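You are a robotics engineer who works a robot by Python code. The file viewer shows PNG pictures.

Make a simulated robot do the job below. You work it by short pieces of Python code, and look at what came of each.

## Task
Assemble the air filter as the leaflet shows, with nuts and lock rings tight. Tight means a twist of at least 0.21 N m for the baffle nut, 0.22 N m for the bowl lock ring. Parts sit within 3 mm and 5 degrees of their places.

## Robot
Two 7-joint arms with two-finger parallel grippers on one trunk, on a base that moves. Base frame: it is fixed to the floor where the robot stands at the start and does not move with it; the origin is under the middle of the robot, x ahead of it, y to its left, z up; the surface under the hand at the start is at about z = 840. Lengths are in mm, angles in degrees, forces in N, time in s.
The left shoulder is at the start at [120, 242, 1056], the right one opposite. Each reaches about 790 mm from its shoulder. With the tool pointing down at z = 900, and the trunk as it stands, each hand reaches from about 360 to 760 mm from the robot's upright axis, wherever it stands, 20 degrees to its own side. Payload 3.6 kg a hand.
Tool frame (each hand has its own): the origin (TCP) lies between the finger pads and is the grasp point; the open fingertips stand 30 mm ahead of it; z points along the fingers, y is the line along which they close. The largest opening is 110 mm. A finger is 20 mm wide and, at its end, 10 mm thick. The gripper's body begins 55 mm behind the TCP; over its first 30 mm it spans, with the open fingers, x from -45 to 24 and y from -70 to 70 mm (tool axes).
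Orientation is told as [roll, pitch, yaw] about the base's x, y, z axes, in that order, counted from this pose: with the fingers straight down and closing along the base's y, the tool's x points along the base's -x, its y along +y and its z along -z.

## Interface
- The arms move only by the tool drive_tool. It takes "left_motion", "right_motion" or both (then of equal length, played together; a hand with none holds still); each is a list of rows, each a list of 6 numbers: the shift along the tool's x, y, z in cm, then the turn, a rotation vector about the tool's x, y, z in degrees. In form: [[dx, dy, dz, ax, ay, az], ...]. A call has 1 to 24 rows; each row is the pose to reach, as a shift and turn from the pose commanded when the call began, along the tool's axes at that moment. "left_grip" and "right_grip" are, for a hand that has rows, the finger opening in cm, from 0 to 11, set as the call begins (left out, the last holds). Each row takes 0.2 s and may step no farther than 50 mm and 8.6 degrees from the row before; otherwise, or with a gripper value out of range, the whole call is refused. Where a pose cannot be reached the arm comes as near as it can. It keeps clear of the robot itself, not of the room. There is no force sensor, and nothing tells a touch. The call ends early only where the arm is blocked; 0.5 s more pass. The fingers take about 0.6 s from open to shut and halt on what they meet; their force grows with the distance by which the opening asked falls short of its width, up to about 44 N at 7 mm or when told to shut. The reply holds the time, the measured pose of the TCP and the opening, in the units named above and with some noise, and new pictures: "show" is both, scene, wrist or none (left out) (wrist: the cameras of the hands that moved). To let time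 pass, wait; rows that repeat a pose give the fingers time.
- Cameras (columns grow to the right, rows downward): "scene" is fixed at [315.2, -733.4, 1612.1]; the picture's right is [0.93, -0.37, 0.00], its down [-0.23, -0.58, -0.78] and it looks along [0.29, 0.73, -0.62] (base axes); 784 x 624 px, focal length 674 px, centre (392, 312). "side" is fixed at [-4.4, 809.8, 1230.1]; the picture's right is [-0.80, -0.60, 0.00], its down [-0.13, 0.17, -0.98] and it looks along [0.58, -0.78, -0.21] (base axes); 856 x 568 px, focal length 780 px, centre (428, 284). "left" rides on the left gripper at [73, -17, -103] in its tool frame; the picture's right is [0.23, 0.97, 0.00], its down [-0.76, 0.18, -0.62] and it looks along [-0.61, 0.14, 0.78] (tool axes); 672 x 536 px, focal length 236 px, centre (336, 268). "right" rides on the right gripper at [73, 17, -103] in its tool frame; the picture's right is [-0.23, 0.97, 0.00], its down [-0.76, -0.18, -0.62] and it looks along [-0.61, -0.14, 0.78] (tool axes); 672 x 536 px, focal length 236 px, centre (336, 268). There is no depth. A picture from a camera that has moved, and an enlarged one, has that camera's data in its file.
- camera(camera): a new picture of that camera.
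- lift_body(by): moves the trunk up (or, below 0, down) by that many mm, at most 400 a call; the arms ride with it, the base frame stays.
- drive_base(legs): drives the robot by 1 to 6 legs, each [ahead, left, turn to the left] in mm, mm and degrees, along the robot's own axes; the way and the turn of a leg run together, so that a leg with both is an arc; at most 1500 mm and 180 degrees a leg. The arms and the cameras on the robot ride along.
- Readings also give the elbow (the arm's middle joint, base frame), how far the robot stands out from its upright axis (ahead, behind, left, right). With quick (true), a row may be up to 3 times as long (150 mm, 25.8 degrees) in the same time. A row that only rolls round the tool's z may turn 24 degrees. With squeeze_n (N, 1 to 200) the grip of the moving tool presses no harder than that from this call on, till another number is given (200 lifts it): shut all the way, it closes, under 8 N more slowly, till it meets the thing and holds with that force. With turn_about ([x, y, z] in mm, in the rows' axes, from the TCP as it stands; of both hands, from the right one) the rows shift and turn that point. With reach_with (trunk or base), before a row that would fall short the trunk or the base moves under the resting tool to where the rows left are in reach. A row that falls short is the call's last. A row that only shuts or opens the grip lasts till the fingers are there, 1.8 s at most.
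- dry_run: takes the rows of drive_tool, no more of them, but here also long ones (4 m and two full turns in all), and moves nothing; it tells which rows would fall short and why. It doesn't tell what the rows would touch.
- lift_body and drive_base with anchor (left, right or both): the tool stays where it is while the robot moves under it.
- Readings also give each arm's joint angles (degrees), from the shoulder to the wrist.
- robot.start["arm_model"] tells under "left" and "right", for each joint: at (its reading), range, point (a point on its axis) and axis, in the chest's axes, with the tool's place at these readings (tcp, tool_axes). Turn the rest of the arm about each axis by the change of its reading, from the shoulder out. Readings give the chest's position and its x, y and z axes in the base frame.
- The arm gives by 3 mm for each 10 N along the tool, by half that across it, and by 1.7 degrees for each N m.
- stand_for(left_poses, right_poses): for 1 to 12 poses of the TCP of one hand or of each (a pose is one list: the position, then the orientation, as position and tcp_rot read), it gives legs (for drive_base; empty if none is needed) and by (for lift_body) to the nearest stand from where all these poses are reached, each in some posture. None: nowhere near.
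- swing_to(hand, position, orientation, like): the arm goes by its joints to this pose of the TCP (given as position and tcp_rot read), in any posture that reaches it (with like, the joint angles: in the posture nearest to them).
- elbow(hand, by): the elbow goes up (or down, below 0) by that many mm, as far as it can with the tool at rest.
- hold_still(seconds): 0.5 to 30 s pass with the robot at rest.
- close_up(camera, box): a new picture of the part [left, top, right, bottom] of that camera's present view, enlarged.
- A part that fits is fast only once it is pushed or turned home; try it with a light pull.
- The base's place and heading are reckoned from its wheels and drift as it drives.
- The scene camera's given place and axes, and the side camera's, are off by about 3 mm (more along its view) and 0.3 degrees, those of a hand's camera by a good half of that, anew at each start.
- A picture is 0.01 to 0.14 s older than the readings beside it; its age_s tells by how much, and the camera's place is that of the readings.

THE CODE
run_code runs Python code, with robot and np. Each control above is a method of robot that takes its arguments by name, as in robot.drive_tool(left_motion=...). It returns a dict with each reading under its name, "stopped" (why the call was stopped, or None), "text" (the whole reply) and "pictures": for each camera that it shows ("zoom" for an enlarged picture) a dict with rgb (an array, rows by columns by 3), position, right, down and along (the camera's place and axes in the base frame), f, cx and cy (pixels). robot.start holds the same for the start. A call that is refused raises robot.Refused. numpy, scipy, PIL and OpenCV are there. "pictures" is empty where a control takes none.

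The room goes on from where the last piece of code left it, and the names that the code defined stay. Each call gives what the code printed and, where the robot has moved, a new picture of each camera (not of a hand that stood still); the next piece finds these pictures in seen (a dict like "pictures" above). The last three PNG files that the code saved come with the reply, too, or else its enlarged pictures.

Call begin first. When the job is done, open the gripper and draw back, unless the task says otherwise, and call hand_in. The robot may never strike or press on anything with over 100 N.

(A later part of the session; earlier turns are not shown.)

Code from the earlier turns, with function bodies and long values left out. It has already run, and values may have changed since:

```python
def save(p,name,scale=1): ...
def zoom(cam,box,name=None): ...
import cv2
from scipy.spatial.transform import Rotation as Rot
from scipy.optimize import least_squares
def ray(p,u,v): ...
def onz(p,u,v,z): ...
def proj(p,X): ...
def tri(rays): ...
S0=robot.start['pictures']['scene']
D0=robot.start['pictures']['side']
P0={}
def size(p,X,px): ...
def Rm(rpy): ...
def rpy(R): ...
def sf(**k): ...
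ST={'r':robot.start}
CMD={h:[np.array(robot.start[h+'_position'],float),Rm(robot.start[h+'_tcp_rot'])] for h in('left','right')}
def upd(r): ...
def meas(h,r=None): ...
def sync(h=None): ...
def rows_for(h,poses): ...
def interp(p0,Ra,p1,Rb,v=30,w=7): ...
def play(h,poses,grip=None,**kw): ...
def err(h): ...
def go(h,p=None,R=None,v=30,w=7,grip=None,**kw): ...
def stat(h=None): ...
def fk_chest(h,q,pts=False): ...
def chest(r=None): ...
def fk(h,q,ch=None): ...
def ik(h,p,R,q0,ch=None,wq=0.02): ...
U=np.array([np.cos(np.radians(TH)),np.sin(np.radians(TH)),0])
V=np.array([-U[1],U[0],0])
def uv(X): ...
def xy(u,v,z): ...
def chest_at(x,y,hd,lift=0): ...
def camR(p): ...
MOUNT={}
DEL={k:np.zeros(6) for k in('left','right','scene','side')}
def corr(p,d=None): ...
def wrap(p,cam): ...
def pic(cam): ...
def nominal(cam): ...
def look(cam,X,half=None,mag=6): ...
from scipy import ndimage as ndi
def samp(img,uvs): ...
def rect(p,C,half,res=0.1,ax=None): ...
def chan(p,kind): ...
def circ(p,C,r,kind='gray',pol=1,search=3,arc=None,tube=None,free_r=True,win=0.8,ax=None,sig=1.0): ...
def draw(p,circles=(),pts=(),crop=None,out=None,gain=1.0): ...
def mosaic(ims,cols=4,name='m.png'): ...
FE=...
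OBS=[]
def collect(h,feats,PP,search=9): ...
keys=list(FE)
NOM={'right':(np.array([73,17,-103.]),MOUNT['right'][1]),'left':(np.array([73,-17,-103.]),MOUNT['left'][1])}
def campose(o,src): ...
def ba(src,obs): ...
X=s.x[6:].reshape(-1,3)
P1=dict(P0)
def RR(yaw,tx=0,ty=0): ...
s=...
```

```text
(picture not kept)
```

```python
KNOWN=('time_s','left_','right_','trunk travel','robot x','stands out','chest ')
def extra(r): return [l for l in r['text'].split('\n') if not l.startswith(KNOWN)]
def play(h,poses,grip=None,tol=(5,2.0),**kw):
    i=0
    while i<len(poses):
        ch=[]
        for q in poses[i:i+24]:
            if ch and np.linalg.norm(Rot.from_matrix(CMD[h][1].T@q[1]).as_rotvec(degrees=True))>170: break
            ch.append(q)
        args={h+'_motion':rows_for(h,ch)}
        if grip is not None: args[h+'_grip']=grip/10
        r=upd(robot.drive_tool(**args,**kw))
        CMD[h]=[ch[-1][0].copy(),ch[-1][1].copy()]
        ex=extra(r);e=err(h)
        if ex: print('NOTE',ex)
        if r.get('stopped') or any('short' in l for l in ex) or np.linalg.norm(e[0])>tol[0] or np.linalg.norm(e[1])>tol[1]:
            stat(h); sync(h); raise RuntimeError('stopped or off')
        i+=len(ch)
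    return r
upd(robot.hold_still(seconds=0.5));sync();go('right',[560,-100,1000],RR(0));stat()
def fullba(obs):
    n=len(obs);nk=len(keys)
    def f(x,parts=False):
        dc=x[:6];dt=x[6:12];X=x[12:12+3*nk].reshape(-1,3);PV=x[12+3*nk:].reshape(-1,6);im=[];pc=[];pt=[]
        for o,pv in zip(obs,PV):
            p=o['p0']+pv[:3];R=Rot.from_rotvec(pv[3:],degrees=True).as_matrix()@o['R0']
            for k,m in o['pts'].items():
                c=R.T@(X[keys.index(k)]-p);im.append(c[:2]-m['n']*c[2])
            for src,d,L in(('cam',dc,pc),('tool',dt,pt)):
                p1,R1=campose(o,src);p1=p1+R1@d[:3];R1=R1@Rot.from_rotvec(d[3:],degrees=True).as_matrix()
                if src=='tool':   # compare at the TCP
                    arm=R1.T@(o['tool'][0]-p1);L.append(np.r_[o['tool'][0]-(p+R@arm),Rot.from_matrix(R1@R.T).as_rotvec(degrees=True)])
                else: L.append(np.r_[p1-p,Rot.from_matrix(R1@R.T).as_rotvec(degrees=True)])
        im=np.concatenate(im);pc=np.array(pc);pt=np.array(pt)
        if parts: return im,pc,pt
        W=np.array([1/.5]*3+[1/.1]*3)
        return np.r_[im/.03,(pc*W).ravel(),(pt*W).ravel(),(X[0,2]-X[1,2])/.02,(X[2,2]-X[3,2])/.02,(X[2,2]-X[4,2])/.02]
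    s=least_squares(f,np.r_[np.zeros(12),np.concatenate([P1[k]+[0,0,9] for k in keys]),np.zeros(6*n)])
    im,pc,pt=f(s.x,True);print('img rms',im.std(),'cam res',pc.std(0),'tool res',pt.std(0));print('dcam',s.x[:6],'dtool',s.x[6:12]);print(s.x[12:12+3*nk].reshape(-1,3))
    cov=np.linalg.inv(s.jac.T@s.jac);print('sd',np.sqrt(np.diag(cov))[:15])
    return s,pc,pt
s,pc,pt=fullba(OBS);print(np.c_[pc,pt])
mosaic([np.zeros((8,8,3),np.uint8)])
```

```text
NOTE ["right joints allow a turn about the tool's z of: [330.0, -10.0]"]
left [315.7, 147.4, 1224.4] [0.0, 0.2, 0.1] w 109.9 q [158.3, 36.1, -80.3, 104.9, -93.3, 146.9, -154.4] err [ 0.1  0.3 -0.1] [0. 0. 0.]
right [559.0, -99.4, 999.4] [0.1, -0.1, 0.3] w 110.1 q [134.0, 21.8, -108.6, 85.6, -95.5, 103.0, -153.9] err [-1.   0.6 -0.6] [ 0.1 -0.1  0.3]
base [-3.1, 1.0, -0.2] chest [97.1, -0.4, 1070.7] [0.9627, -0.0001, -0.2706] trunk [-182.0, 581.0] out [613.0, 276.0, 468.0, 404.0]
img rms 0.009032362386472587 cam res [0.6  0.52 0.47 0.06 0.04 0.06] tool res [0.5  0.4  0.56 0.06 0.07 0.08]
dcam [-0.68 -1.23 -0.79  0.05  0.17  0.15] dtool [-0.8  -0.19 -1.09 -0.02  0.12  0.12]
[[ 578.45 -107.09  850.8 ]
 [ 500.24 -103.69  850.8 ]
 [ 615.12  -36.82  860.72]
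 [ 562.17  -57.79  860.73]
 [ 562.34 -173.85  860.72]
 [ 510.34 -163.19  888.63]]
sd [0.17 0.28 0.61 0.03 0.05 0.05 0.17 0.28 0.61 0.03 0.05 0.05 0.13 0.11 0.44]
[[ 1.03  0.5  -0.84  0.1   0.04  0.11 -0.86  0.19  1.45  0.02 -0.01  0.11]
 [ 0.75 -0.35 -0.65 -0.04  0.05  0.04 -0.03 -0.49  0.16  0.1  -0.01 -0.09]
 [-0.41 -0.52 -0.35 -0.05  0.03 -0.   -0.28  0.3  -0.07 -0.02 -0.01 -0.06]
 [ 0.12  0.53 -0.14 -0.04 -0.01  0.02 -0.49 -0.91  0.05  0.02  0.01 -0.03]
 [ 0.09  0.65 -0.4  -0.02 -0.02  0.05 -0.27 -0.03  0.18  0.14  0.06 -0.16]
 [-0.11  0.16  0.46 -0.08 -0.02 -0.05  0.52 -0.38 -0.33  0.08  0.01  0.  ]
 [ 0.93  0.15 -0.3   0.01 -0.03  0.01  0.39 -0.34 -0.34 -0.03 -0.09 -0.15]
 [-1.    0.53  0.25  0.    0.07 -0.07  0.52 -0.51 -0.36 -0.01  0.07  0.1 ]
 [ 0.01  0.1  -0.19  0.03  0.01  0.   -0.51 -0.86  0.67 -0.05  0.05 -0.06]
 [ 0.06 -0.07  0.11 -0.06  0.04 -0.03 -0.42 -0.26  0.58  0.01 -0.03  0.02]
 [ 0.39  0.32 -0.55  0.01  0.05 -0.02  0.08 -0.37 -0.08 -0.02 -0.13  0.1 ]
 [ 1.12  0.99  0.75 -0.01 -0.07 -0.01 -0.14 -0.26  0.04  0.04 -0.15  0.13]
 [-0.74  1.09  0.42  0.07 -0.08  0.03 -0.05 -0.57 -0.56  0.02  0.09  0.01]
 [-0.99 -0.51 -0.41 -0.11  0.06  0.02 -0.24 -0.05 -0.8   0.01  0.1   0.03]
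 [-0.54 -0.09  0.87  0.04 -0.   -0.08 -0.03  0.07 -1.29  0.12  0.01  0.  ]
 [ 0.18  1.08  0.2   0.03  0.06 -0.17 -0.47  0.26 -0.38  0.04  0.05  0.06]
 [ 0.17 -0.06  0.15 -0.08 -0.05 -0.07  1.2  -0.29  0.45  0.09 -0.05  0.1 ]
 [-0.71 -0.47 -0.17 -0.06  0.03  0.07 -0.85 -0.11 -0.12  0.01  0.04 -0.09]
 [-0.11  0.49  0.47 -0.05 -0.01  0.03  0.32 -1.32 -0.28 -0.09 -0.    0.03]
 [ 0.2   1.24  0.57  0.09  0.05  0.09  0.56  0.18 -0.06 -0.01 -0.08  0.08]
 [ 0.42  0.11  0.45 -0.02 -0.01  0.04  0.18 -0.14  0.42  0.04  0.05 -0.03]]
at 60 s; pictures: scene, right, side, m.png
```

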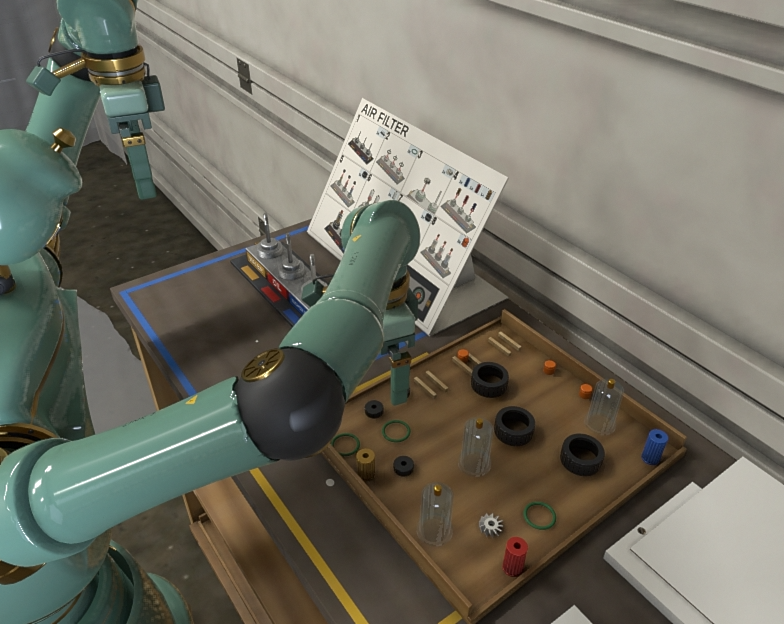

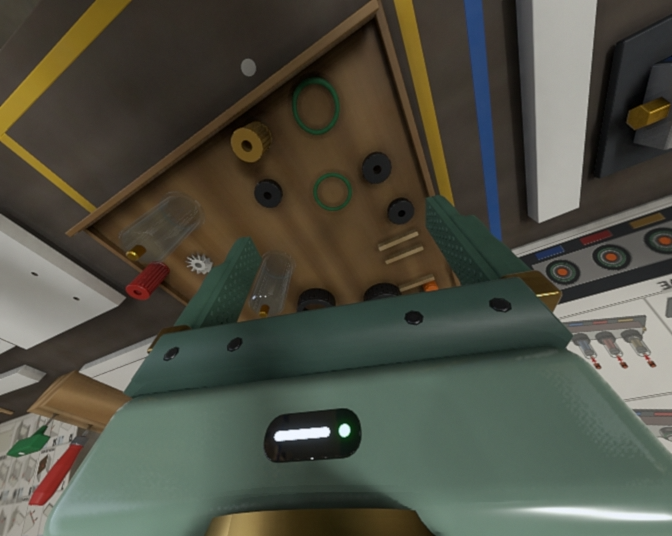

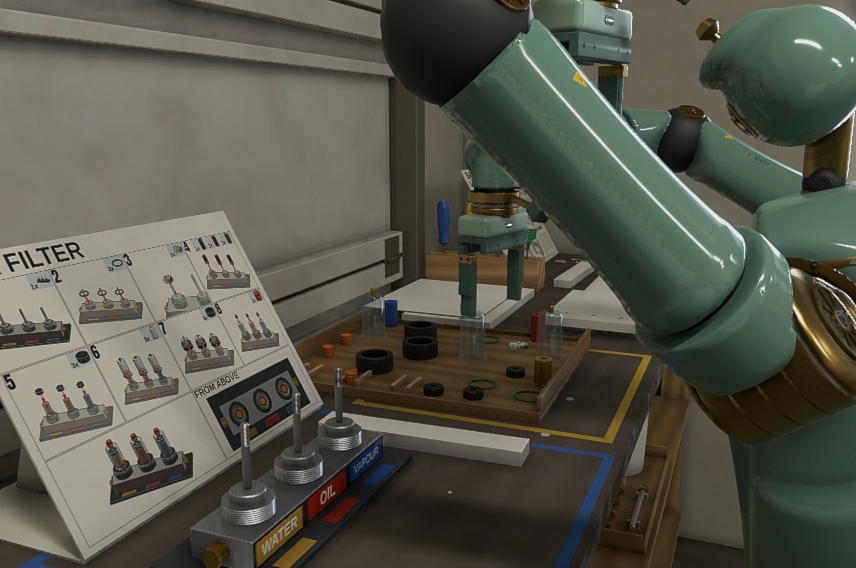

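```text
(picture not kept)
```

```python
DEL['right']=s.x[:6].copy();DT={'right':s.x[6:12].copy()}
m=NOM['right'];TM={'right':(m[0]+m[1]@DT['right'][:3],m[1]@Rot.from_rotvec(DT['right'][3:],degrees=True).as_matrix())}
print(TM['right'])
for k,x in zip(keys,s.x[12:12+18].reshape(-1,3)): P1[k]=x.copy()
for k in P0:
    if k not in keys and k[:3]!='dot': P1[k]=P0[k]+[2.5,0,4.2]
MOUNT['right']=NOM['right'];MOUNT['left']=NOM['left']
def fuse(q):
    """camera pose: mean of the stated one and the one from the TCP reading"""
    if q['cam']!='right': return q
    tp,tR=q['tool'];m=TM['right'];pa=tp+tR@m[0];Ra=tR@m[1];Rb=camR(q)
    R=Rb@Rot.from_rotvec(0.4*Rot.from_matrix(Rb.T@Ra).as_rotvec()).as_matrix()
    q=dict(q);q.update(position=(q['position']+pa)/2,right=R[:,0],down=R[:,1],along=R[:,2]);return q
def toolof(q):
    m=TM['right'];R=camR(q)@m[1].T;return q['position']-R@m[0],R
_wrap0=wrap
def wrap(p,cam): return fuse(_wrap0(p,cam))
L0=robot.start['pictures']['left'];RP0=robot.start['pictures']['right']
for z in(0,100,200,300): print(z,[onz(L0,*q,z)[:2] for q in[(345,66),(300,60),(255,40),(238,12),(378,30)]],[onz(RP0,*q,z)[:2] for q in[(310,38),(280,20),(360,30),(408,5)]])
for z in(200,400,600,700): print('shelf',z,uv(onz(L0,300,97,z)),uv(onz(S0,186,503,z)),uv(onz(S0,255,620,z)),uv(onz(D0,682,512,z)))
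go('right',[430,-120,1100],RR(0));zoom('right',[150,0,550,200],'z1.png');
```

```text
(array([  73.98,   16.41, -103.74]), array([[-0.23, -0.76, -0.61],
       [ 0.97, -0.18, -0.14],
       [-0.  , -0.62,  0.78]]))
0 [array([185.22, 156.68]), array([210.18, -33.47]), array([ 191.34, -220.06]), array([ 126.54, -285.63]), array([ 49.31, 257.36])] [array([ 173.78, -170.58]), array([ 102.42, -264.95]), array([195.83,  20.01]), array([171.92, 199.52])]
100 [array([189.52, 154.72]), array([212.6 , -21.11]), array([ 195.18, -193.64]), array([ 135.26, -254.28]), array([ 63.85, 247.83])] [array([ 185.51, -165.16]), array([ 119.82, -252.03]), array([205.81,  10.28]), array([183.8 , 175.52])]
200 [array([193.82, 152.77]), array([215.02,  -8.74]), array([ 199.02, -167.22]), array([ 143.98, -222.92]), array([ 78.38, 238.29])] [array([ 197.25, -159.74]), array([ 137.23, -239.11]), array([215.79,   0.55]), array([195.68, 151.52])]
300 [array([198.12, 150.81]), array([217.44,   3.62]), array([ 202.86, -140.81]), array([ 152.69, -191.57]), array([ 92.91, 228.75])] [array([ 208.98, -154.32]), array([ 154.63, -226.19]), array([225.77,  -9.18]), array([207.56, 127.52])]
shelf 200 [314.69 -69.39 200.  ] [303.6  331.98 200.  ] [310.21 -35.07 200.  ] [  313.07 -1230.26   200.  ]
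shelf 400 [306.08 -44.58 400.  ] [279.76 173.53 400.  ] [ 285.44 -141.53  400.  ] [ 288.16 -838.31  400.  ]
shelf 600 [297.46 -19.77 600.  ] [255.92  15.09 600.  ] [ 260.66 -247.98  600.  ] [ 263.25 -446.37  600.  ]
shelf 700 [293.16  -7.36 700.  ] [244.   -64.13 700.  ] [ 248.27 -301.21  700.  ] [ 250.79 -250.4   700.  ]
NOTE ["right joints allow a turn about the tool's z of: [320.0, -20.0]"]
at 62 s; pictures: scene, right, side, z1.png
```

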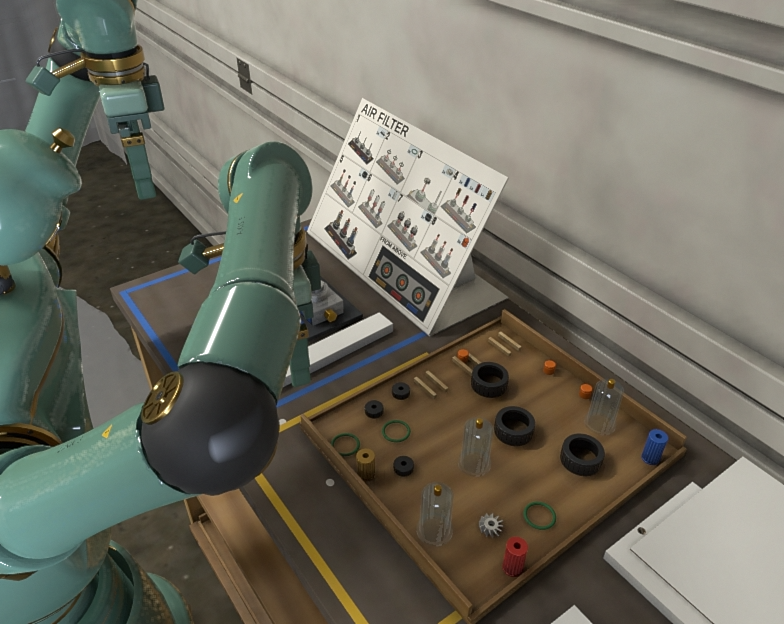

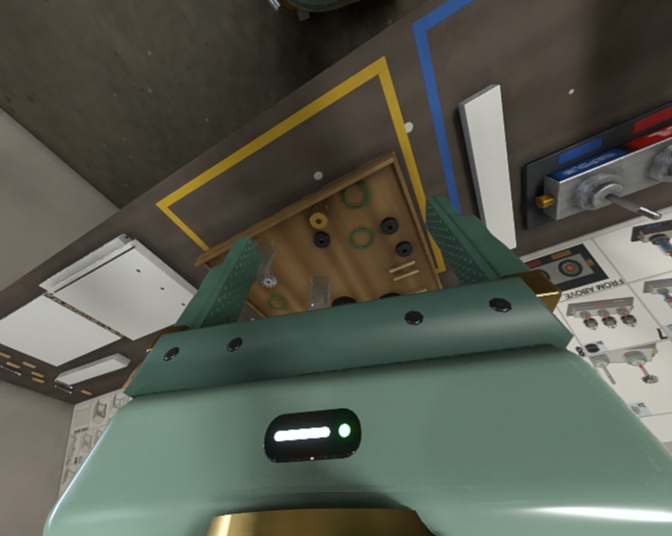

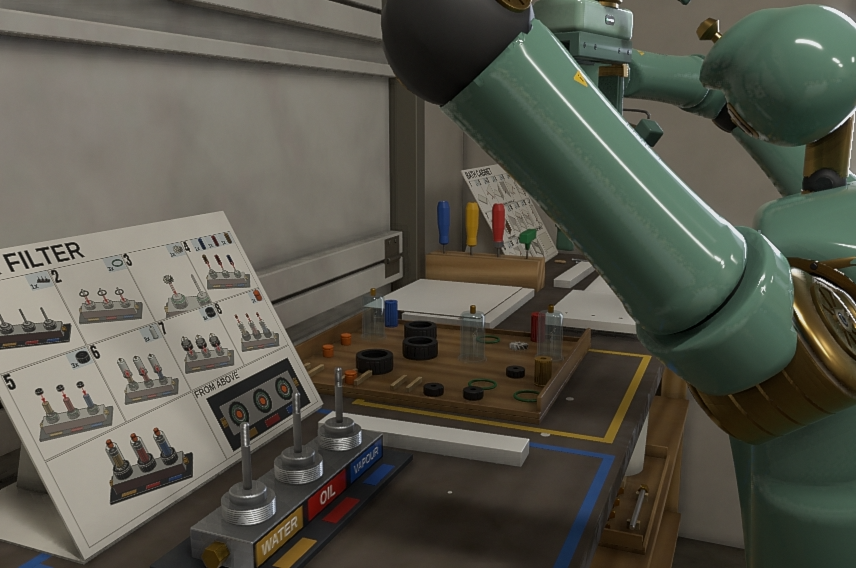

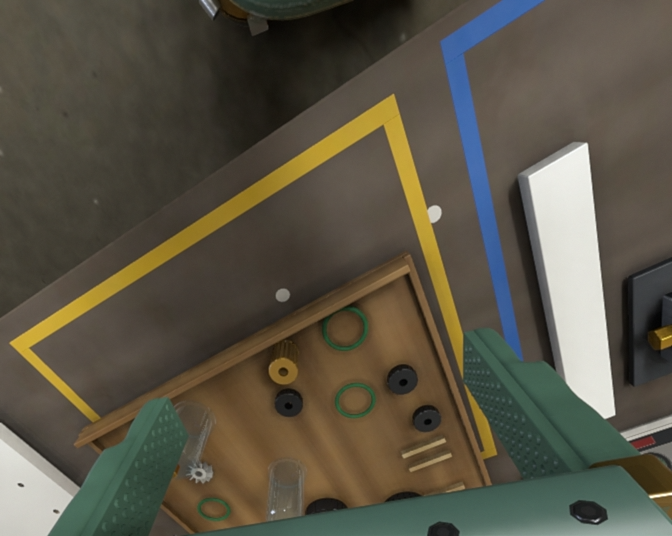

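```python
def extra(r): return [l for l in r['text'].split('\n') if not l.startswith(KNOWN) and 'joints allow' not in l]
def drive_to(u,v,hd):
    x,y,h=ST['r']['robot x, y, heading'];t=xy(u,v,0)[:2]-[x,y];c_,s_=np.cos(np.radians(h)),np.sin(np.radians(h))
    legs=[]
    if np.linalg.norm(t)>3: legs.append([float(c_*t[0]+s_*t[1]),float(-s_*t[0]+c_*t[1]),0.])
    if abs(hd-h)>1.5: legs.append([0.,0.,float(hd-h)])
    r=upd(robot.drive_base(legs=legs));print(extra(r));upd(robot.hold_still(seconds=1));sync();stat()
drive_to(-15,-35,60)
mosaic([np.zeros((8,8,3),np.uint8)])
```

```text
[]
left [29.3, 309.3, 1224.5] [-0.2, 0.2, 59.9] w 109.9 q [158.3, 36.1, -80.3, 104.9, -93.2, 146.9, -154.3] err [0. 0. 0.] [0. 0. 0.]
right [316.4, 272.6, 1099.5] [0.0, -0.2, 59.7] w 110.1 q [149.6, 32.6, -100.1, 107.3, -88.8, 114.1, -145.2] err [0. 0. 0.] [0. 0. 0.]
base [-3.6, -36.6, 59.8] chest [45.8, 46.2, 1071.4] [0.4858, 0.8312, -0.2705] trunk [-184.0, 579.0] out [487.0, 314.0, 468.0, 450.0]
at 66 s; pictures: scene, right, left, side, m.png
```

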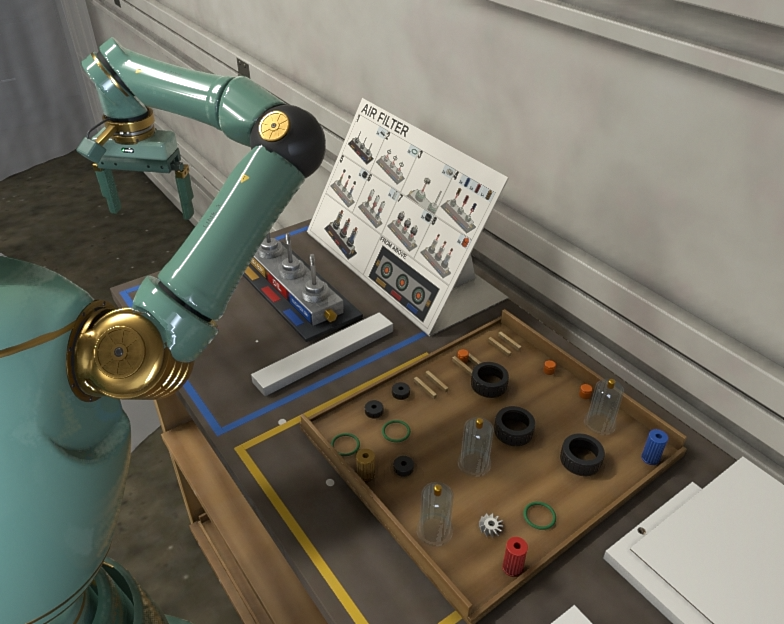

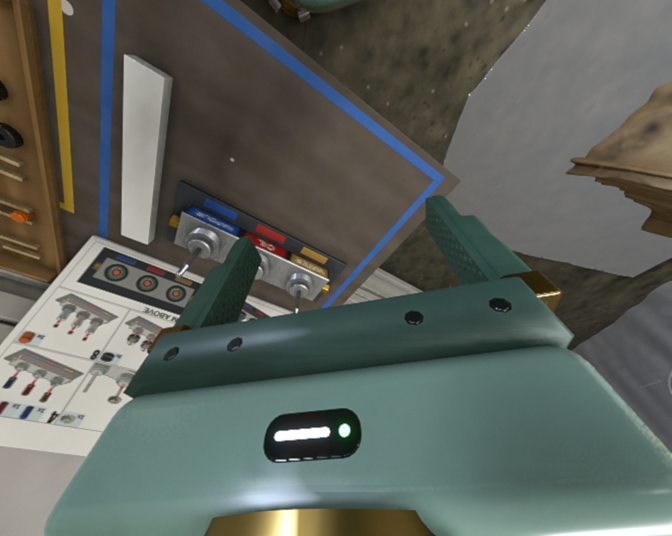

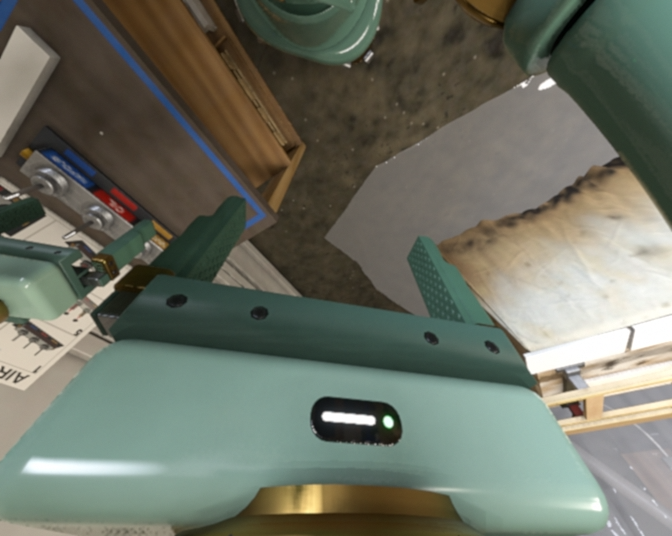

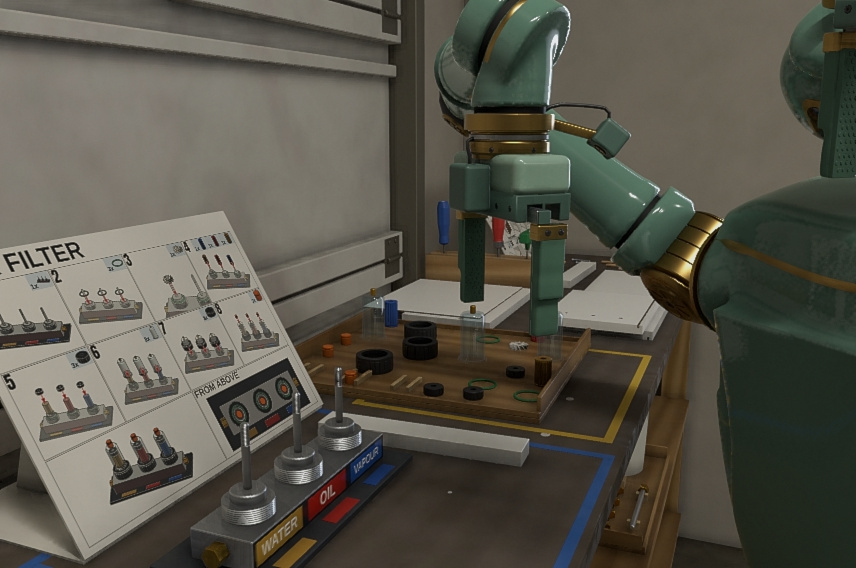

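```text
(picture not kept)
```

```python
zoom('side',[420,130,650,350],'z1.png')
go('right',[520,290,1100],RR(45));go('right',[520,290,1030]);stat('right')
l=look('right',[536,303,920],mag=3.5);save(l,'z2.png')
l=look('side',[536,303,930],mag=5);save(l,'z3.png')
```

```text
right [519.5, 291.2, 1028.8] [0.0, 0.2, 45.3] w 110.1 q [143.0, 46.4, -115.8, 91.7, -101.9, 112.5, -162.3] err [-0.5  1.2 -1.2] [-0.14  0.14  0.3 ]
at 70 s; pictures: scene, right, side, z1.png, z2.png, z3.png
```

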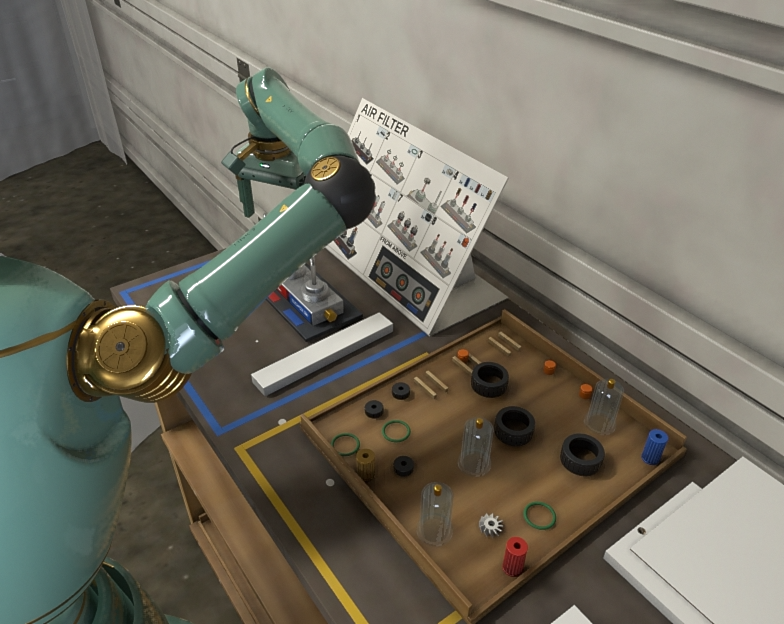

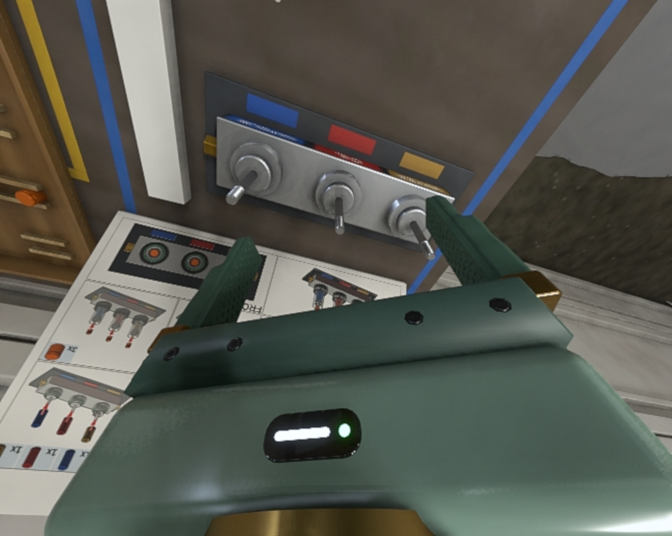

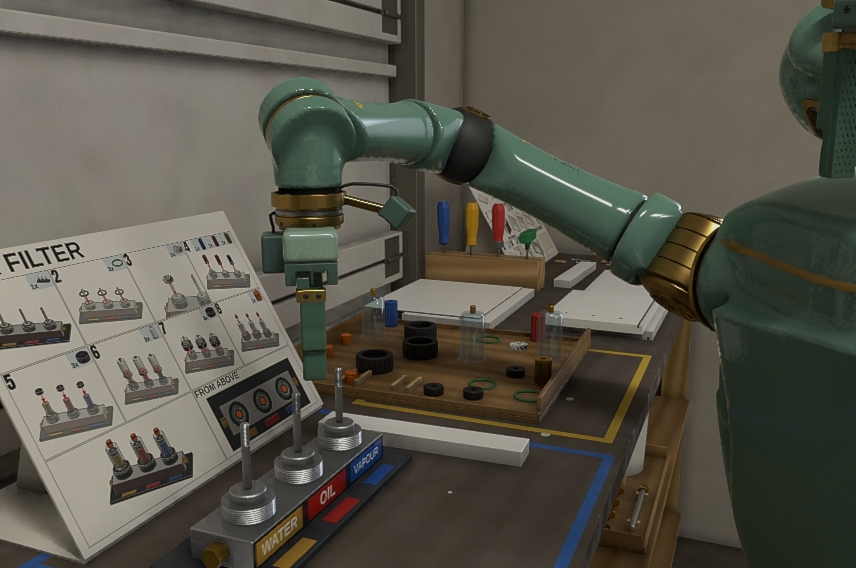

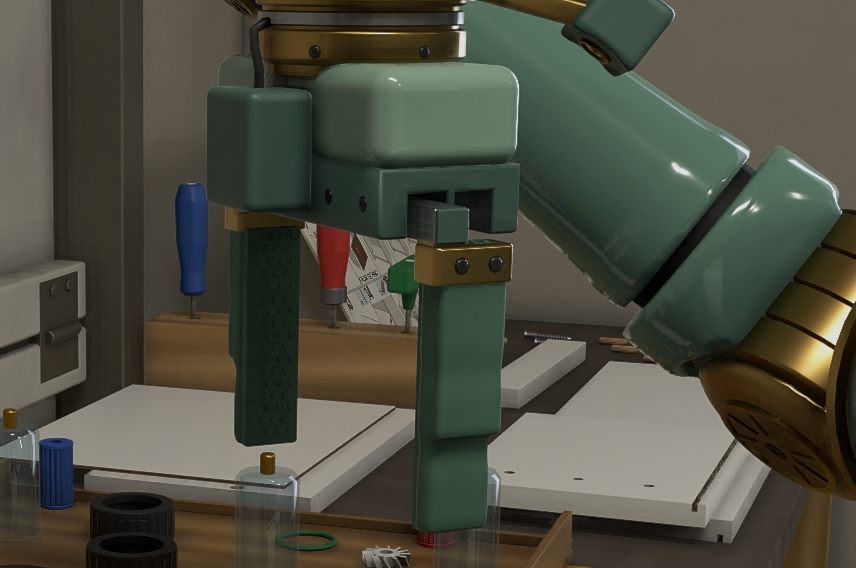

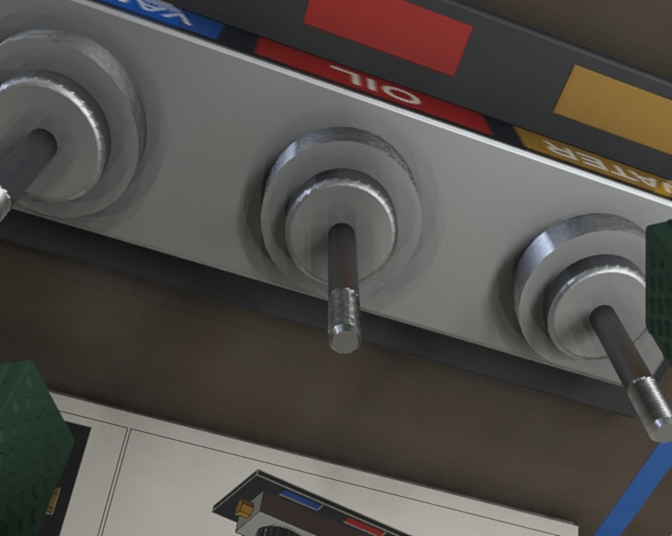

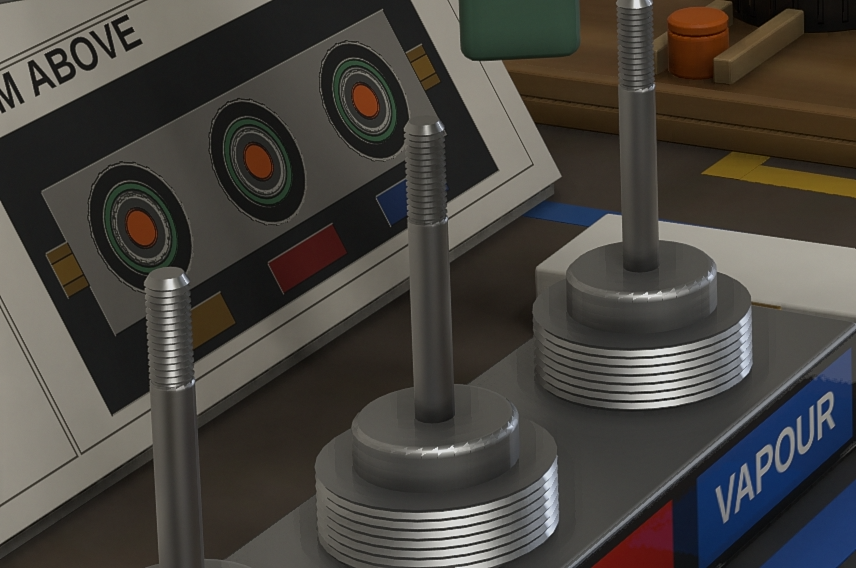

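```python
VIEWS=[]
def view(targets):
    upd(robot.hold_still(seconds=0.5));n=nominal('right');d={}
    for k,X in targets.items():
        u,v=proj(n,X)
        if 10<u<660 and 10<v<320: d[k]=look('right',X,mag=5)
    VIEWS.append(d);return d
rp=pic('right')
PT={'pV':onz(rp,272,108,850),'pO':onz(rp,352,139,850),'pW':onz(rp,422,166,850)}
PT.update(sV=onz(rp,233,199,967),sO=onz(rp,339,231,967),sW=onz(rp,432,254,967))
for k in 'VOW': PT['b'+k]=PT['s'+k]-[0,0,62]
print({k:uv(v) for k,v in PT.items()})
view(PT)
for p,yaw in [([525,300,1030],15),([535,303,1030],-30),([535,303,1030],-75),([535,303,1030],-120),([535,303,1030],-165),([535,303,1030],-75),([540,240,1015],10),([505,350,1015],40)]:
    go('right',p,RR(yaw));view(PT)
stat('right')
ims=[draw(v[k],pts=[PT[k]],crop=(PT[k],14 if k[0]=='s' else 34),out=160) if k in v else np.zeros((160,160,3),np.uint8) for v in VIEWS[0:7:2] for k in('sV','sO','sW','bO','pO','pV')]
mosaic(ims,6)
```

```text
{'pV': array([541.05,  84.41, 850.  ]), 'pO': array([541.36, 169.58, 850.  ]), 'pW': array([541.55, 255.11, 850.  ]), 'sV': array([588.58,  88.05, 967.  ]), 'sO': array([589.13, 169.58, 967.  ]), 'sW': array([585.04, 252.49, 967.  ]), 'bV': array([588.58,  88.05, 905.  ]), 'bO': array([589.13, 169.58, 905.  ]), 'bW': array([585.04, 252.49, 905.  ])}
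right [505.0, 351.6, 1017.0] [0.0, 0.1, 40.1] w 110.1 q [136.6, 36.0, -114.0, 80.5, -100.1, 109.3, -156.5] err [0.  1.6 2. ] [-0.06  0.08  0.1 ]
at 90 s; pictures: scene, right, side, m.png
```

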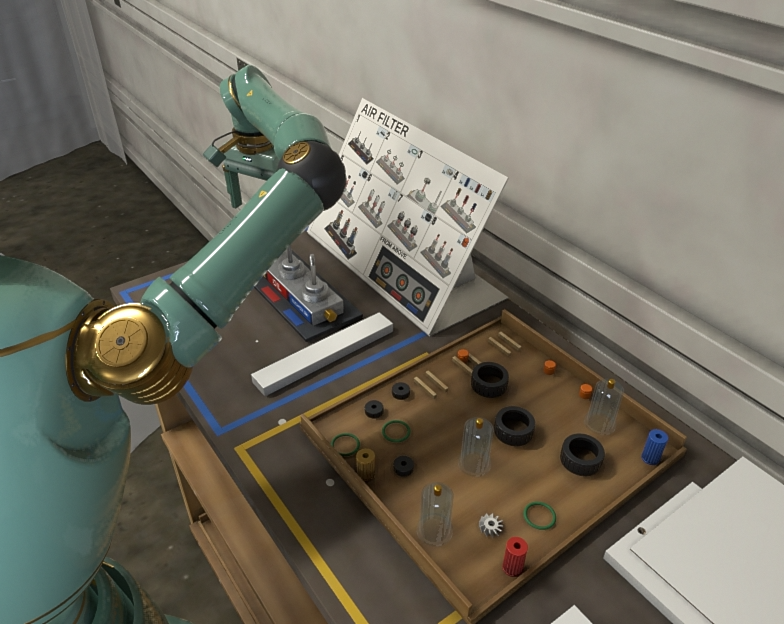

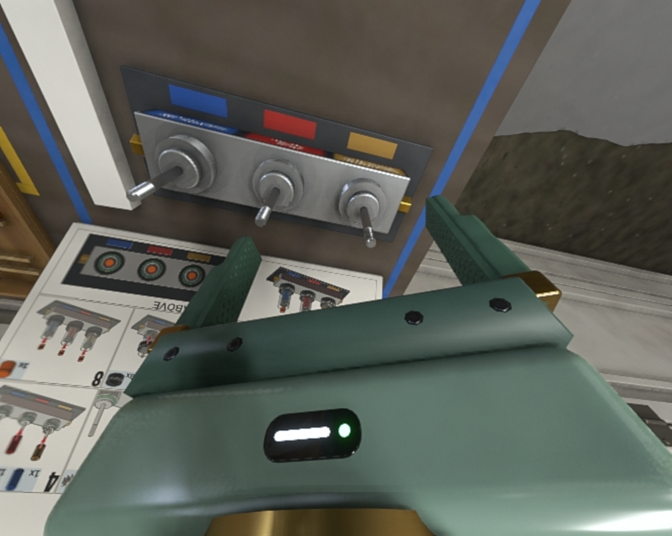

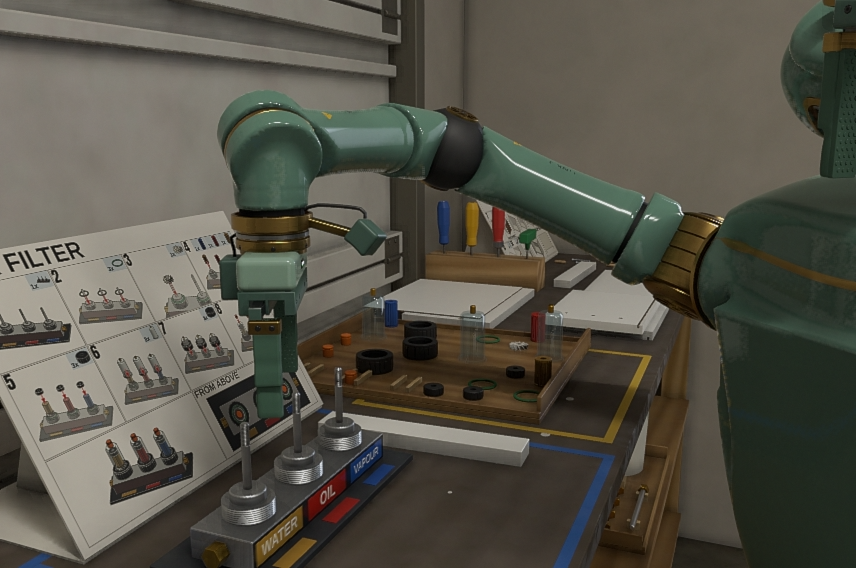

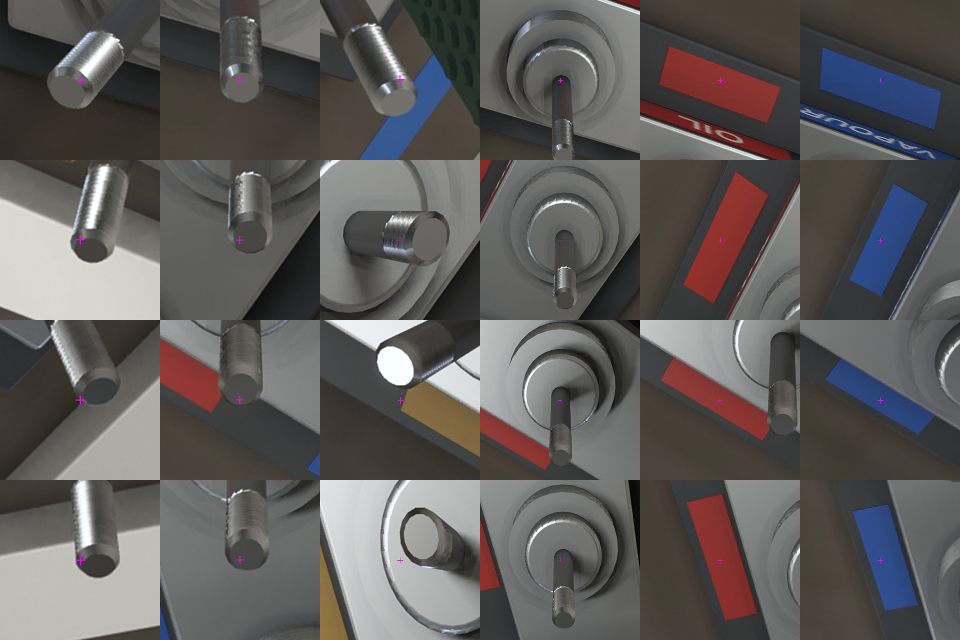

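```python
def quad(p,C,kind,a=7.5,b=22.5,search=4,ex=None,ey=None):
    """colour patch, 2a across and 2b along; returns the 4 corners in pixels and a quality"""
    ex=U if ex is None else ex;ey=V if ey is None else ey
    img=cv2.GaussianBlur(chan(p,kind),(0,0),1.0);lines=[];q=[]
    for n,t,d,L in[(ex,ey,a,b),(ey,ex,b,a),(-ex,ey,a,b),(-ey,ex,b,a)]:
        ss=np.linspace(-L+search*.7+1,L-search*.7-1,24);tt=np.arange(-search,search,.04)
        X=C+ss[:,None,None]*t+(d+tt)[None,:,None]*n
        gr=-ndi.gaussian_filter1d(samp(img,proj(p,X)),2,axis=1,order=1,mode='nearest');e=tt[gr.argmax(1)]
        s=least_squares(lambda x:x[0]+x[1]*ss-e,[np.median(e),0],loss='cauchy',f_scale=.05)
        q.append((np.abs(s.fun)<.12).mean()*(np.median(gr.max(1))>1.5)*(abs(s.x[1])<.03))
        P=[proj(p,C+z*t+(d+s.x[0]+s.x[1]*z)*n) for z in(-L,L)];lines.append(np.cross(np.r_[P[0],1],np.r_[P[1],1]))
    cs=[np.cross(lines[i],lines[(i+1)%4]) for i in range(4)];cs=np.array([c[:2]/c[2] for c in cs])
    return cs,min(q)
PK={'pV':'blue','pO':'red','pW':'warm'}
PT.update(sV=xy(589.5,85,969),sO=xy(589.5,170,969),sW=xy(589.5,255,969))
def npx(p,px): return (np.array(px)-[p['cx'],p['cy']])/p['f']
MO=[]
for v in VIEWS:
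    d={};msg=[]
    for k,p in v.items():
        if k[0]=='p':
            cs,q=quad(p,PT[k],PK[k]);cw=np.array([uv(onz(p,*c,850)) for c in cs]);sz=(cw[0,0]-cw[1,0],cw[0,1]-cw[3,1])
            msg.append(f'{k} {q:.1f} {sz[0]:.1f}x{sz[1]:.1f}')
            if q>.8 and sz[0]>14.3:
                for i in range(4): d[k+str(i)]=npx(p,cs[i])
        if k[0]=='s':
            o=circ(p,PT[k],2.8,pol=0,search=3,win=.35);msg.append(f"{k} {o['n']:.1f} r{o['r']:.2f} {uv(o['C'])[:2]}")
            if o['n']>.6: d[k]=npx(p,o['px'])
    MO.append(d);print(' | '.join(msg))
```

```text
pV 1.0 15.1x50.2 | pO 1.0 15.1x50.1 | pW 1.0 15.1x50.3 | sV 0.8 r2.93 [590.4   86.63] | sO 0.8 r2.94 [589.41 170.04] | sW 0.9 r2.93 [588.38 253.54]
pV 1.0 15.1x50.3 | pO 1.0 15.1x50.2 | pW 1.0 15.2x50.3 | sV 0.4 r2.90 [587.94  87.54] | sO 0.8 r2.98 [589.25 170.09] | sW 0.9 r2.93 [588.15 253.75]
pV 1.0 15.1x50.3 | pO 1.0 15.1x50.1 | pW 1.0 15.1x50.1 | sV 0.7 r2.86 [590.76  88.6 ] | sO 0.9 r3.01 [589.86 171.7 ] | sW 0.8 r2.91 [588.79 255.13]
pV 0.8 15.1x50.2 | pO 1.0 15.1x50.1 | pW 1.0 15.1x50.0 | sV 0.6 r2.90 [587.03  87.04] | sO 0.8 r2.93 [590.9  172.05] | sW 1.0 r2.91 [589.88 255.16]
pV 1.0 11.6x50.2 | pO 0.0 11.6x49.8 | pW 0.0 11.7x46.7 | sV 0.9 r2.85 [592.6   87.93] | sO 0.9 r2.88 [591.61 171.09] | sW 1.0 r2.96 [590.65 254.27]
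pV 1.0 10.4x50.2 | pO 0.7 10.5x50.1 | pW 0.0 11.6x50.0 | sV 0.9 r2.92 [592.68  86.32] | sO 1.0 r2.94 [591.74 169.64] | sW 1.0 r2.97 [590.79 252.84]
pV 0.8 15.2x50.3 | pO 1.0 15.1x50.2 | pW 1.0 15.1x50.1 | sV 0.7 r2.85 [591.69  87.86] | sO 0.7 r2.94 [590.69 171.21] | sW 1.0 r2.92 [589.72 254.62]
pV 1.0 15.1x50.1 | pO 1.0 15.1x50.0 | pW 1.0 15.1x50.1 | sV 0.4 r2.77 [586.86  86.59] | sO 0.5 r2.93 [586.8  168.31] | sW 0.9 r2.90 [587.4  252.16]
pV 1.0 15.1x50.2 | pO 1.0 15.2x50.1 | pW 1.0 15.1x50.1 | sV 0.7 r2.90 [590.32  87.95] | sO 0.8 r2.92 [589.4  171.21] | sW 0.8 r2.92 [588.45 254.43]
at 90 s; pictures: none, as the robot has not moved
```

```python
LM={}
for k in PK:
    for i,(su,sv) in enumerate([(1,1),(-1,1),(-1,-1),(1,-1)]): LM[k+str(i)]=PT[k]+su*7.5*U+sv*25*V
for k in('sV','sO','sW'): LM[k]=PT[k].copy()
def quad_ok(p,k,C):
    cs,q=quad(p,C,PK[k],b=25,search=3);cw=np.array([uv(onz(p,*c,C[2])) for c in cs])
    return cs,(q>.75 and abs(cw[0,0]-cw[1,0]-15)<.5 and abs(cw[0,1]-cw[3,1]-50)<1)
for v,d in zip(VIEWS,MO):
    for k in PK:
        for i in range(4): d.pop(k+str(i),None)
        if k in v:
            cs,ok=quad_ok(v[k],k,PT[k]+[0,0,1])
            if ok:
                for i in range(4): d[k+str(i)]=npx(v[k],cs[i])
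def mapba(views,obs,L,fixed=(),sp=.35,sr=.05):
    ks=[k for k in L if k not in fixed];pv0=[list(v.values())[0] for v in views];cams=[(p['position'],camR(p)) for p in pv0]
    def f(x,parts=False):
        X=dict(L);X.update(zip(ks,x[:3*len(ks)].reshape(-1,3)));PV=x[3*len(ks):].reshape(-1,6);im=[];nm=[]
        for i,((p,R),d,pv) in enumerate(zip(cams,obs,PV)):
            p=p+pv[:3];R=Rot.from_rotvec(pv[3:],degrees=True).as_matrix()@R
            for k,n in d.items():
                c=R.T@(X[k]-p);im.append(c[:2]-n*c[2]);nm.append((i,k))
        im=np.array(im)
        if parts: return X,PV,im,nm
        e=im.ravel()/.04;e=np.sign(e)*np.sqrt(4*np.log1p(e*e/4))
        return np.r_[e,(PV/([sp]*3+[sr]*3)).ravel()]
    x0=np.r_[np.concatenate([L[k] for k in ks]),np.zeros(6*len(views))]
    s=least_squares(lambda x:np.r_[f(x,True)[2].ravel()/.2,(x[3*len(ks):].reshape(-1,6)/([sp]*3+[sr]*3)).ravel()],x0,loss='soft_l1');s=least_squares(f,s.x)
    X,PV,im,nm=f(s.x,True);print('median res',np.median(np.abs(im)),'outliers',[(n,round(float(np.linalg.norm(e)),2)) for n,e in zip(nm,im) if np.linalg.norm(e)>.2],'pose res',PV.std(0))
    return X,PV
LM,PV=mapba(VIEWS,MO,LM)
for k in LM: print(k,LM[k],uv(LM[k]))
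```

```text
median res 0.014437732486744181 outliers [((7, 'pV2'), 0.35), ((7, 'pV3'), 0.44)] pose res [0.15 0.33 0.32 0.03 0.03 0.03]
pV0 [510.45 235.72 850.82] [551.38 110.05 850.82]
pV1 [495.91 232.   850.8 ] [536.37 109.82 850.8 ]
pV2 [507.7  183.64 851.29] [536.54  60.05 851.29]
pV3 [522.18 187.27 851.13] [551.47  60.2  851.13]
pO0 [489.66 317.89 850.8 ] [550.34 194.79 850.8 ]
pO1 [475.06 314.19 850.81] [535.28 194.61 850.81]
pO2 [487.31 265.75 850.9 ] [535.89 144.65 850.9 ]
pO3 [501.91 269.43 850.84] [550.94 144.82 850.84]
pW0 [468.87 400.07 850.82] [549.31 279.56 850.82]
pW1 [454.28 396.38 850.8 ] [534.26 279.38 850.8 ]
pW2 [466.53 347.95 850.76] [534.86 229.42 850.76]
pW3 [481.13 351.64 850.69] [549.93 229.6  850.69]
sV [555.22 221.3  966.1 ] [591.54  85.57 966.1 ]
sO [534.46 303.43 966.12] [590.53 170.28 966.12]
sW [513.67 385.66 965.99] [589.51 255.09 965.99]
at 90 s; pictures: none, as the robot has not moved
```

```python
MA=np.degrees(np.arctan2(LM['sV'][0]-LM['sW'][0],LM['sW'][1]-LM['sV'][1]));print(MA)
MU=np.array([np.cos(np.radians(MA)),np.sin(np.radians(MA)),0]);MV=np.array([-MU[1],MU[0],0])
for k in 'VOW':
    c=np.mean([LM['p'+k+str(i)] for i in range(4)],0);print(k,(c-LM['s'+k])@MU,(c-LM['s'+k])@MV,c[2])
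MVIEWS=VIEWS;VIEWS=[]
FE.update(o3=dict(r=19.35,kind='green',tube=2.15),red=dict(r=4.5,kind='r',pol=1),blue=dict(r=4.5,kind='b',pol=1),vane=dict(r=4.5,kind='gray',pol=1),
          ring1=dict(r=20.7,kind='b',pol=1),ring2=dict(r=20.7,kind='b',pol=1),ring3=dict(r=20.7,kind='b',pol=1))
TP={k:P1[k] for k in P1 if k[:3] not in('dot','stu')}
go('right',[520,300,1030],RR(20))
for p,yaw in [([580,-60,1030],-20),([640,-160,1010],-40),([700,-200,1010],-40),([620,-260,1010],-60),([640,-220,1010],-130),([640,-150,1010],-200),([700,-100,1010],-110),([600,-130,1010],-60)]:
    go('right',p,RR(yaw));view(TP)
stat()
ims=[draw(v[k],pts=[TP[k]],crop=(TP[k],36 if k[0]=='r' else 22),out=160) if k in v else np.zeros((160,160,3),np.uint8) for v in VIEWS[1:5] for k in('red','vane','ring2','cap1','bowlB','blue')]
mosaic(ims,6)
```

```text
14.185812611870046
V -47.60287023066538 0.030578622794321372 851.0080823069177
O -47.42553807171652 0.004402186033768395 850.8368120092323
W -47.4252721698512 -0.029571077365191704 850.7698175173309
left [29.3, 309.0, 1224.6] [0.0, 0.2, 59.7] w 109.9 q [158.4, 36.1, -80.3, 104.9, -93.3, 147.0, -154.4] err [ 0.  -0.3  0.1] [ 0.1   0.17 -0.2 ]
right [599.7, -129.5, 1010.0] [-0.1, 0.2, -60.1] w 110.1 q [81.6, 131.8, -56.3, 115.7, -109.1, 118.7, -110.6] err [-0.3  0.5  0. ] [ 0.12  0.19 -0.1 ]
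base [-3.6, -36.6, 59.8] chest [46.1, 46.5, 1069.7] [0.4856, 0.8312, -0.2708] trunk [-184.0, 579.0] out [370.0, 314.0, 468.0, 627.0]
at 113 s; pictures: scene, right, side, m.png
```

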